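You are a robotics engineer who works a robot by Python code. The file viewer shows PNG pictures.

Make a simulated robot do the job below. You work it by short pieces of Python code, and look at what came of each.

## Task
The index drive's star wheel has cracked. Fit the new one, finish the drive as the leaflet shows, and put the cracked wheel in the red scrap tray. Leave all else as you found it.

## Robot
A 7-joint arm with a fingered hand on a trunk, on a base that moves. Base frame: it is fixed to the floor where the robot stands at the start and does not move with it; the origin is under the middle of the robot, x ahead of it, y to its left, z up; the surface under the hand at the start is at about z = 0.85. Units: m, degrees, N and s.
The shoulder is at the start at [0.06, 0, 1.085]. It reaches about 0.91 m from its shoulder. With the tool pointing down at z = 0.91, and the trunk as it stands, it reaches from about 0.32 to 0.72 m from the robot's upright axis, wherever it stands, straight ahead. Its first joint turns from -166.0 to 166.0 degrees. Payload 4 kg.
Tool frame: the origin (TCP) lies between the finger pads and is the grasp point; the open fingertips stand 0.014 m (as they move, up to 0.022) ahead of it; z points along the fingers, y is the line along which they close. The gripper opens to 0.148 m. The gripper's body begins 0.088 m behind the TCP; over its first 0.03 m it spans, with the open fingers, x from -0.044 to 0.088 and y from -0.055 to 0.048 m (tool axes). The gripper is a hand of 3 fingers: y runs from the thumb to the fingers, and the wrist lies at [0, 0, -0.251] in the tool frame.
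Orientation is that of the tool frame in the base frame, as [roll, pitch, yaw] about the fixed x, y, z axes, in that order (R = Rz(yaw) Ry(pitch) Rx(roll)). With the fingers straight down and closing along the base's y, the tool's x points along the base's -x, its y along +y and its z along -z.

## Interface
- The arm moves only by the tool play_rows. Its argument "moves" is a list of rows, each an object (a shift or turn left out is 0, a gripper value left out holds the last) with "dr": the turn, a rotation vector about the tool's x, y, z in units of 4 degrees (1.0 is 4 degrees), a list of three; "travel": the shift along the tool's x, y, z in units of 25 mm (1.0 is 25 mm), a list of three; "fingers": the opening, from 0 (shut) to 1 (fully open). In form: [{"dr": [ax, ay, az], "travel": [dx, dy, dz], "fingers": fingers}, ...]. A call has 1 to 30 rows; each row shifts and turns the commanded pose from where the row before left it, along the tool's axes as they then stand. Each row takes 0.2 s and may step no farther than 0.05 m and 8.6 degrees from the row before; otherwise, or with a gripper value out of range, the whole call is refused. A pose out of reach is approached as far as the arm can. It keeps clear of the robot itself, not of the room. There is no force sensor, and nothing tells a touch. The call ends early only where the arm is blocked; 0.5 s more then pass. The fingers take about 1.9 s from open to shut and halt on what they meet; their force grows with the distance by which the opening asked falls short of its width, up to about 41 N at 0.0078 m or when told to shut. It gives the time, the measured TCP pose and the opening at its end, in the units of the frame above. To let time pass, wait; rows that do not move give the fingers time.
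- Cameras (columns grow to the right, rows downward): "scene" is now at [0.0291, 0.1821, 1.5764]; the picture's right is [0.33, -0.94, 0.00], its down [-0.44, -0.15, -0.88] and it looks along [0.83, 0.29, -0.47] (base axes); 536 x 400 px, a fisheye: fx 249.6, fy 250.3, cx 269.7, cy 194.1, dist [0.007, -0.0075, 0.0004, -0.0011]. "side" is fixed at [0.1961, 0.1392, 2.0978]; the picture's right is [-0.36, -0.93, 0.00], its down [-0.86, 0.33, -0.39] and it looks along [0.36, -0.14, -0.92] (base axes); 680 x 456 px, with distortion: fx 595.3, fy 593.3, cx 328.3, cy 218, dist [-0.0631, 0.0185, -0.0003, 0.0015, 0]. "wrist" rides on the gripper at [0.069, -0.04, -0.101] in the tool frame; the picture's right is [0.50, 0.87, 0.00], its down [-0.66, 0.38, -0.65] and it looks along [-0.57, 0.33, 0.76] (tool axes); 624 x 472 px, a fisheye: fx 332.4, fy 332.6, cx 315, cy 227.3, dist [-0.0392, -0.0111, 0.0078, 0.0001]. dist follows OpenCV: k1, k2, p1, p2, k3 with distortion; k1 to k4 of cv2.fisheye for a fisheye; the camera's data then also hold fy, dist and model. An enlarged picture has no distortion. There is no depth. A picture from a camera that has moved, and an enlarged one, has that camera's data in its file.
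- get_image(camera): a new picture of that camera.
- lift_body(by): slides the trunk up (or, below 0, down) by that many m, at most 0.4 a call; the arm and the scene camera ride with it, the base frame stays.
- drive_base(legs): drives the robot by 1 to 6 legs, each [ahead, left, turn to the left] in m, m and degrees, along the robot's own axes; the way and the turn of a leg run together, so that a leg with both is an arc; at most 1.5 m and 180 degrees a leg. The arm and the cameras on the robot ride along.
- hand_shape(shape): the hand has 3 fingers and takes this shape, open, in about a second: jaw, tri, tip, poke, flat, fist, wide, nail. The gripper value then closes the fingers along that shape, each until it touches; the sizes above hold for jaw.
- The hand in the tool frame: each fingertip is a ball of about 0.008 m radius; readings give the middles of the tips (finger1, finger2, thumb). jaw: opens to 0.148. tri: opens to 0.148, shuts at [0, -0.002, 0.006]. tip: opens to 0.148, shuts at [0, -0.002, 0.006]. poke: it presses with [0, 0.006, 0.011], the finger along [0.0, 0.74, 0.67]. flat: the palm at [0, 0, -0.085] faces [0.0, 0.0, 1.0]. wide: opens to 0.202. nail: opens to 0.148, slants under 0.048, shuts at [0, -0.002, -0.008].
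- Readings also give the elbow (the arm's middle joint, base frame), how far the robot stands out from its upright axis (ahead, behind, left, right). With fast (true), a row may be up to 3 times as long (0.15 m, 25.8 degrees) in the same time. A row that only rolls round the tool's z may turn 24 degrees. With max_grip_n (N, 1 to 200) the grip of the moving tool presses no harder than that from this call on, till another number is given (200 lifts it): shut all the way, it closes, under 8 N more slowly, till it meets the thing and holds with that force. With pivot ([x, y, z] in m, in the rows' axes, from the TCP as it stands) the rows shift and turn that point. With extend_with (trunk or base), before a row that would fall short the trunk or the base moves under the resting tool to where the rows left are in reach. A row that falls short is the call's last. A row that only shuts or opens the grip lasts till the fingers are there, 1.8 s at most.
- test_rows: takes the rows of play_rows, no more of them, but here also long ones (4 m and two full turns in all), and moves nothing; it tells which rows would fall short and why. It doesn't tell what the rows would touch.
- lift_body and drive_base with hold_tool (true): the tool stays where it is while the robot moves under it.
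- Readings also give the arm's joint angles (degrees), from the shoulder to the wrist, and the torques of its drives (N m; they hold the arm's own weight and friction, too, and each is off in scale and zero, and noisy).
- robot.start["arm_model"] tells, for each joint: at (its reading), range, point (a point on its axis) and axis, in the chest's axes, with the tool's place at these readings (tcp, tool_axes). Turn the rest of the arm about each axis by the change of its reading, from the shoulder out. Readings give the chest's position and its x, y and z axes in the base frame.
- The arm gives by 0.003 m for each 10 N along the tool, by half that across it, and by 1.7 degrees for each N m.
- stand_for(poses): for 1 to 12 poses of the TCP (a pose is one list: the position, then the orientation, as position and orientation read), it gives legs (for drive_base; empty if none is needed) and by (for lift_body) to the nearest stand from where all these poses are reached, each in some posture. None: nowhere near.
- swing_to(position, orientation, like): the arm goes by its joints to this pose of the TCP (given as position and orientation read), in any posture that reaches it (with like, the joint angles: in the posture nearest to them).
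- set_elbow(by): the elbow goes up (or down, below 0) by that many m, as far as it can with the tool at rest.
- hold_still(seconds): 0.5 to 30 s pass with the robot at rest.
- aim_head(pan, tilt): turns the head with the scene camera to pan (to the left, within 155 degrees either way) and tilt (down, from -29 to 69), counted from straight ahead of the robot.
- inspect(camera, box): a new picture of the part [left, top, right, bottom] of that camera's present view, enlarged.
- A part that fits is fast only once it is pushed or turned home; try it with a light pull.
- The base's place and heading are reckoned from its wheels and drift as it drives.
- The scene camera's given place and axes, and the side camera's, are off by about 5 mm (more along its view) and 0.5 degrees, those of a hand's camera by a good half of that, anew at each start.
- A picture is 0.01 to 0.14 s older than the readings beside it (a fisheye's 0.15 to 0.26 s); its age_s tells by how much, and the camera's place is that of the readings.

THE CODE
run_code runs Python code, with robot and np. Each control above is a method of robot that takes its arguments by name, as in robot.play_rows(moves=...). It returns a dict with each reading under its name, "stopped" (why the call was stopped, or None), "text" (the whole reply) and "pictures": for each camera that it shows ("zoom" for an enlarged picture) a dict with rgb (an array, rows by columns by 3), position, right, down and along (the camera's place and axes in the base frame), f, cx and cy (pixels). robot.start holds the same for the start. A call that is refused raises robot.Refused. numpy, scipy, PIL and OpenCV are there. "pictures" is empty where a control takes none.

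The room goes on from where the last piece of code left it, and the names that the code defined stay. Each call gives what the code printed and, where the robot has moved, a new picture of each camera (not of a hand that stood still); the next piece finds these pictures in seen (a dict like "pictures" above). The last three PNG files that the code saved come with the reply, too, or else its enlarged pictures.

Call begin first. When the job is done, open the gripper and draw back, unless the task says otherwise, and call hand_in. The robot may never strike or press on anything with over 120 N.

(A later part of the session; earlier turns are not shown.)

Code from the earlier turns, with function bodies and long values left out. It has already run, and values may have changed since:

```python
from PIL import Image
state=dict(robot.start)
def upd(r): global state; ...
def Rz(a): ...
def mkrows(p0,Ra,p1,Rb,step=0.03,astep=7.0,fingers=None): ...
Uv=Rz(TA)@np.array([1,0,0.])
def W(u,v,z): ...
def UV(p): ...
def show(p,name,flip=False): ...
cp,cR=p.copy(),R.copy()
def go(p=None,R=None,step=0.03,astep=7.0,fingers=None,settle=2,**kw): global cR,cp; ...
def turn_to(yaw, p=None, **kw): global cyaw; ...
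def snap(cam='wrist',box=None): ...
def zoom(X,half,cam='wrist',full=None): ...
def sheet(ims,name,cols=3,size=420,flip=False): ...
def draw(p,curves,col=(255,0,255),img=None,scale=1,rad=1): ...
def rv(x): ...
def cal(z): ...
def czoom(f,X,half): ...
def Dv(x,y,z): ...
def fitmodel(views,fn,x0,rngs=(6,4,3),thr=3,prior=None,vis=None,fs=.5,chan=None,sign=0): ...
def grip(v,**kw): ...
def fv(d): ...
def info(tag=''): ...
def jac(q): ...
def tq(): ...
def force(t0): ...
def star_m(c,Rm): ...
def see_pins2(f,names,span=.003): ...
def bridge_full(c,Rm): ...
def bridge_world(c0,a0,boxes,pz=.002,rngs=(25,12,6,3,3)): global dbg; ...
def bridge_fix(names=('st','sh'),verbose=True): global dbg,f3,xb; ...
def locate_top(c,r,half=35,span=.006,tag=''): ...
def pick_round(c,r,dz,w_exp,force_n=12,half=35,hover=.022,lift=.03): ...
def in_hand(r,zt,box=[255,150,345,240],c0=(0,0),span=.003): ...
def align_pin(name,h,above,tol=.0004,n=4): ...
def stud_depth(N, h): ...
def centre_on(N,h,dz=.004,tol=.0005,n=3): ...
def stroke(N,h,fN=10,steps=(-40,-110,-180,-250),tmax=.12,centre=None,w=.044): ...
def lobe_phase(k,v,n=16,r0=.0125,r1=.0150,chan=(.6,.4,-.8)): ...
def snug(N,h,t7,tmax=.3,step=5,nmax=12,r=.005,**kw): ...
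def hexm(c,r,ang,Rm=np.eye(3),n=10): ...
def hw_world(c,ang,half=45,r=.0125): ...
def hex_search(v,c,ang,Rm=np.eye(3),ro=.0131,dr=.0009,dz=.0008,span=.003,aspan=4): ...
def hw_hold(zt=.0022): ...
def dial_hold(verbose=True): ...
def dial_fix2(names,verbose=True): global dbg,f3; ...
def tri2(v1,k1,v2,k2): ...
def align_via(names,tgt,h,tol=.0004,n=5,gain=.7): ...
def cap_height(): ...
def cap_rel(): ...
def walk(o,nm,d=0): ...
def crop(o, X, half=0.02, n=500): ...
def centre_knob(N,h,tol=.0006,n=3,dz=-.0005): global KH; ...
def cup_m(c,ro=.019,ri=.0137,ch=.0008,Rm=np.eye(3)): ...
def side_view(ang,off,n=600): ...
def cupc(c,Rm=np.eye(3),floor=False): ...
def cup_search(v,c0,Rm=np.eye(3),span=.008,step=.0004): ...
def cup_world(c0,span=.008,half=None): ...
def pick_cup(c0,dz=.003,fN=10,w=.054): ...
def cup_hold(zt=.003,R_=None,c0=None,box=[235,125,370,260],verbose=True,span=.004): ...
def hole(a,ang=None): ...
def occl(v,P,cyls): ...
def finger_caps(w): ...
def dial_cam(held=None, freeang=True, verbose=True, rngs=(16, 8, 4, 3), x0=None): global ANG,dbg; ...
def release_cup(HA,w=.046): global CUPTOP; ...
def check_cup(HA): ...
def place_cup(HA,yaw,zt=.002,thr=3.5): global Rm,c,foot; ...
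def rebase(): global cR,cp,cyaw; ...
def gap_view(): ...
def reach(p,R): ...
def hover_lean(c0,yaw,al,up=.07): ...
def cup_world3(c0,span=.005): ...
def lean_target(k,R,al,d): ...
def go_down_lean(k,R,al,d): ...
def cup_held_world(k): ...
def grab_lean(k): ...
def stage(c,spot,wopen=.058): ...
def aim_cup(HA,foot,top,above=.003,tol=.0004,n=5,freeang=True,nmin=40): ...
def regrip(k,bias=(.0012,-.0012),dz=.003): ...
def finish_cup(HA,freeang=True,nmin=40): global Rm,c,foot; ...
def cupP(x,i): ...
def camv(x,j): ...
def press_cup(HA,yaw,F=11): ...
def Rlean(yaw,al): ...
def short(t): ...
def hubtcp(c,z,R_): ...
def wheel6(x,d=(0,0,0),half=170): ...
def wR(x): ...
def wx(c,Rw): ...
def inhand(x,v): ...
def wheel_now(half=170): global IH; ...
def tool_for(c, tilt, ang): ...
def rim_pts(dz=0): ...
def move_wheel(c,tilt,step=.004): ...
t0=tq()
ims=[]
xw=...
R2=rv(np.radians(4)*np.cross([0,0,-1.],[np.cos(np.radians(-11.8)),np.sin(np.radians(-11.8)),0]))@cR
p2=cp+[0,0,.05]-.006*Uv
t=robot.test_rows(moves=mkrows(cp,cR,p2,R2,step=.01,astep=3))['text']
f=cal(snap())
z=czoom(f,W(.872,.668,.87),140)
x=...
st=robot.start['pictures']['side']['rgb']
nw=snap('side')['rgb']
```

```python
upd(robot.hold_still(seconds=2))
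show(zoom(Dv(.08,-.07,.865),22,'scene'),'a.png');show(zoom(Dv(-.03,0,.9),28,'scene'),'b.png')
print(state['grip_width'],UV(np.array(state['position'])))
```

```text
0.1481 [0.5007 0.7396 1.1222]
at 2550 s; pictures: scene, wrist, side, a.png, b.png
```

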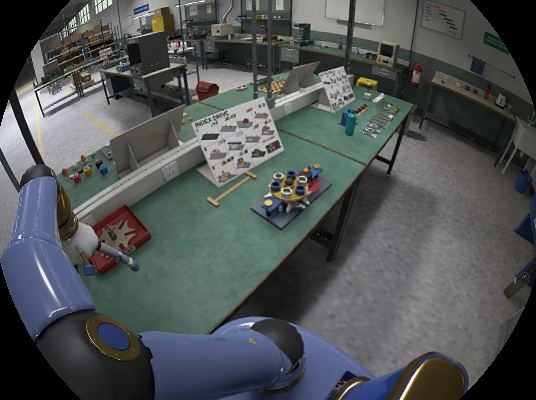

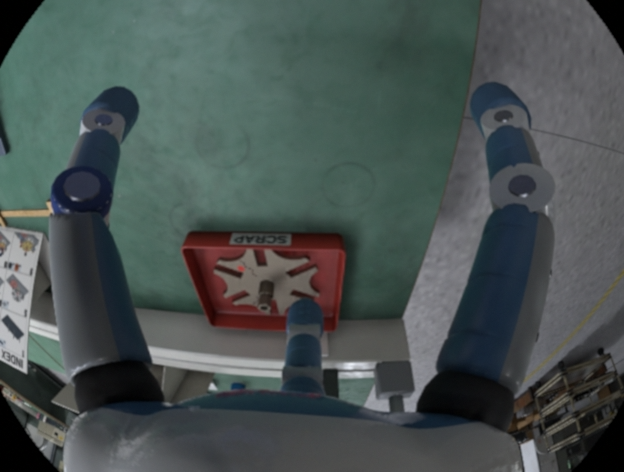

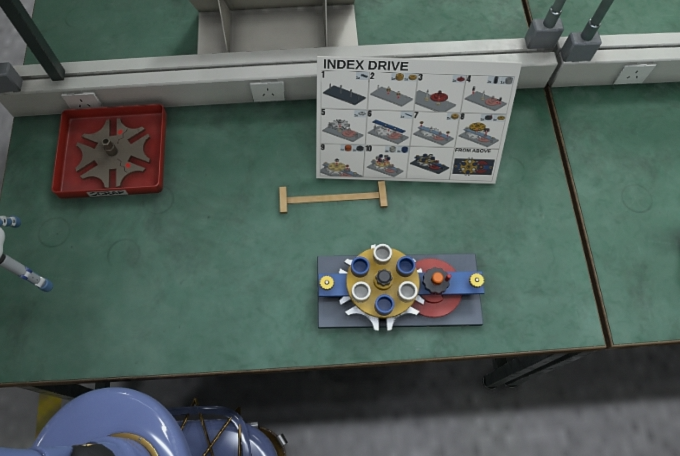

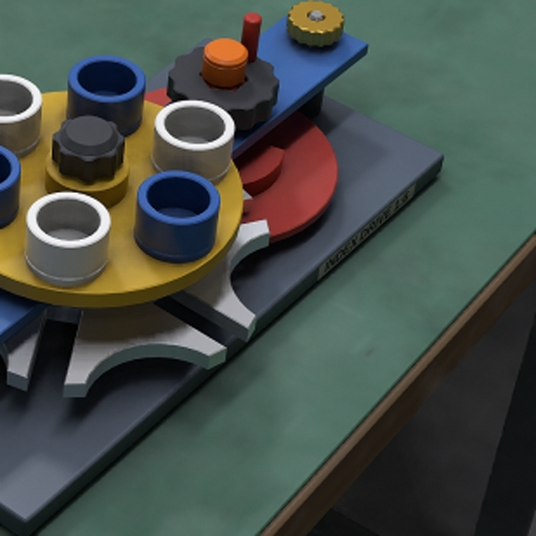

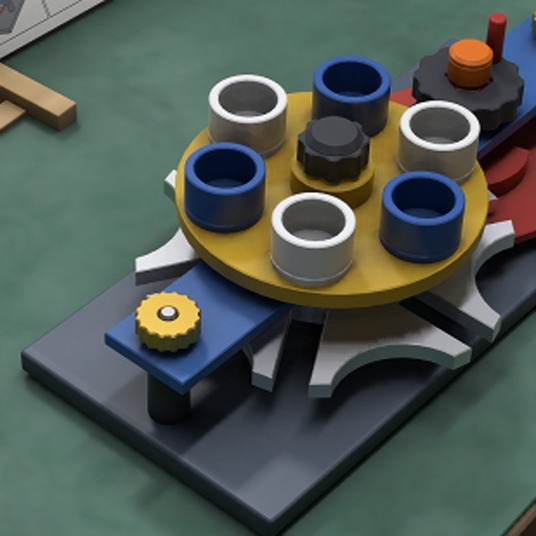

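Request:
hand_in()

```text
Handed in.
```

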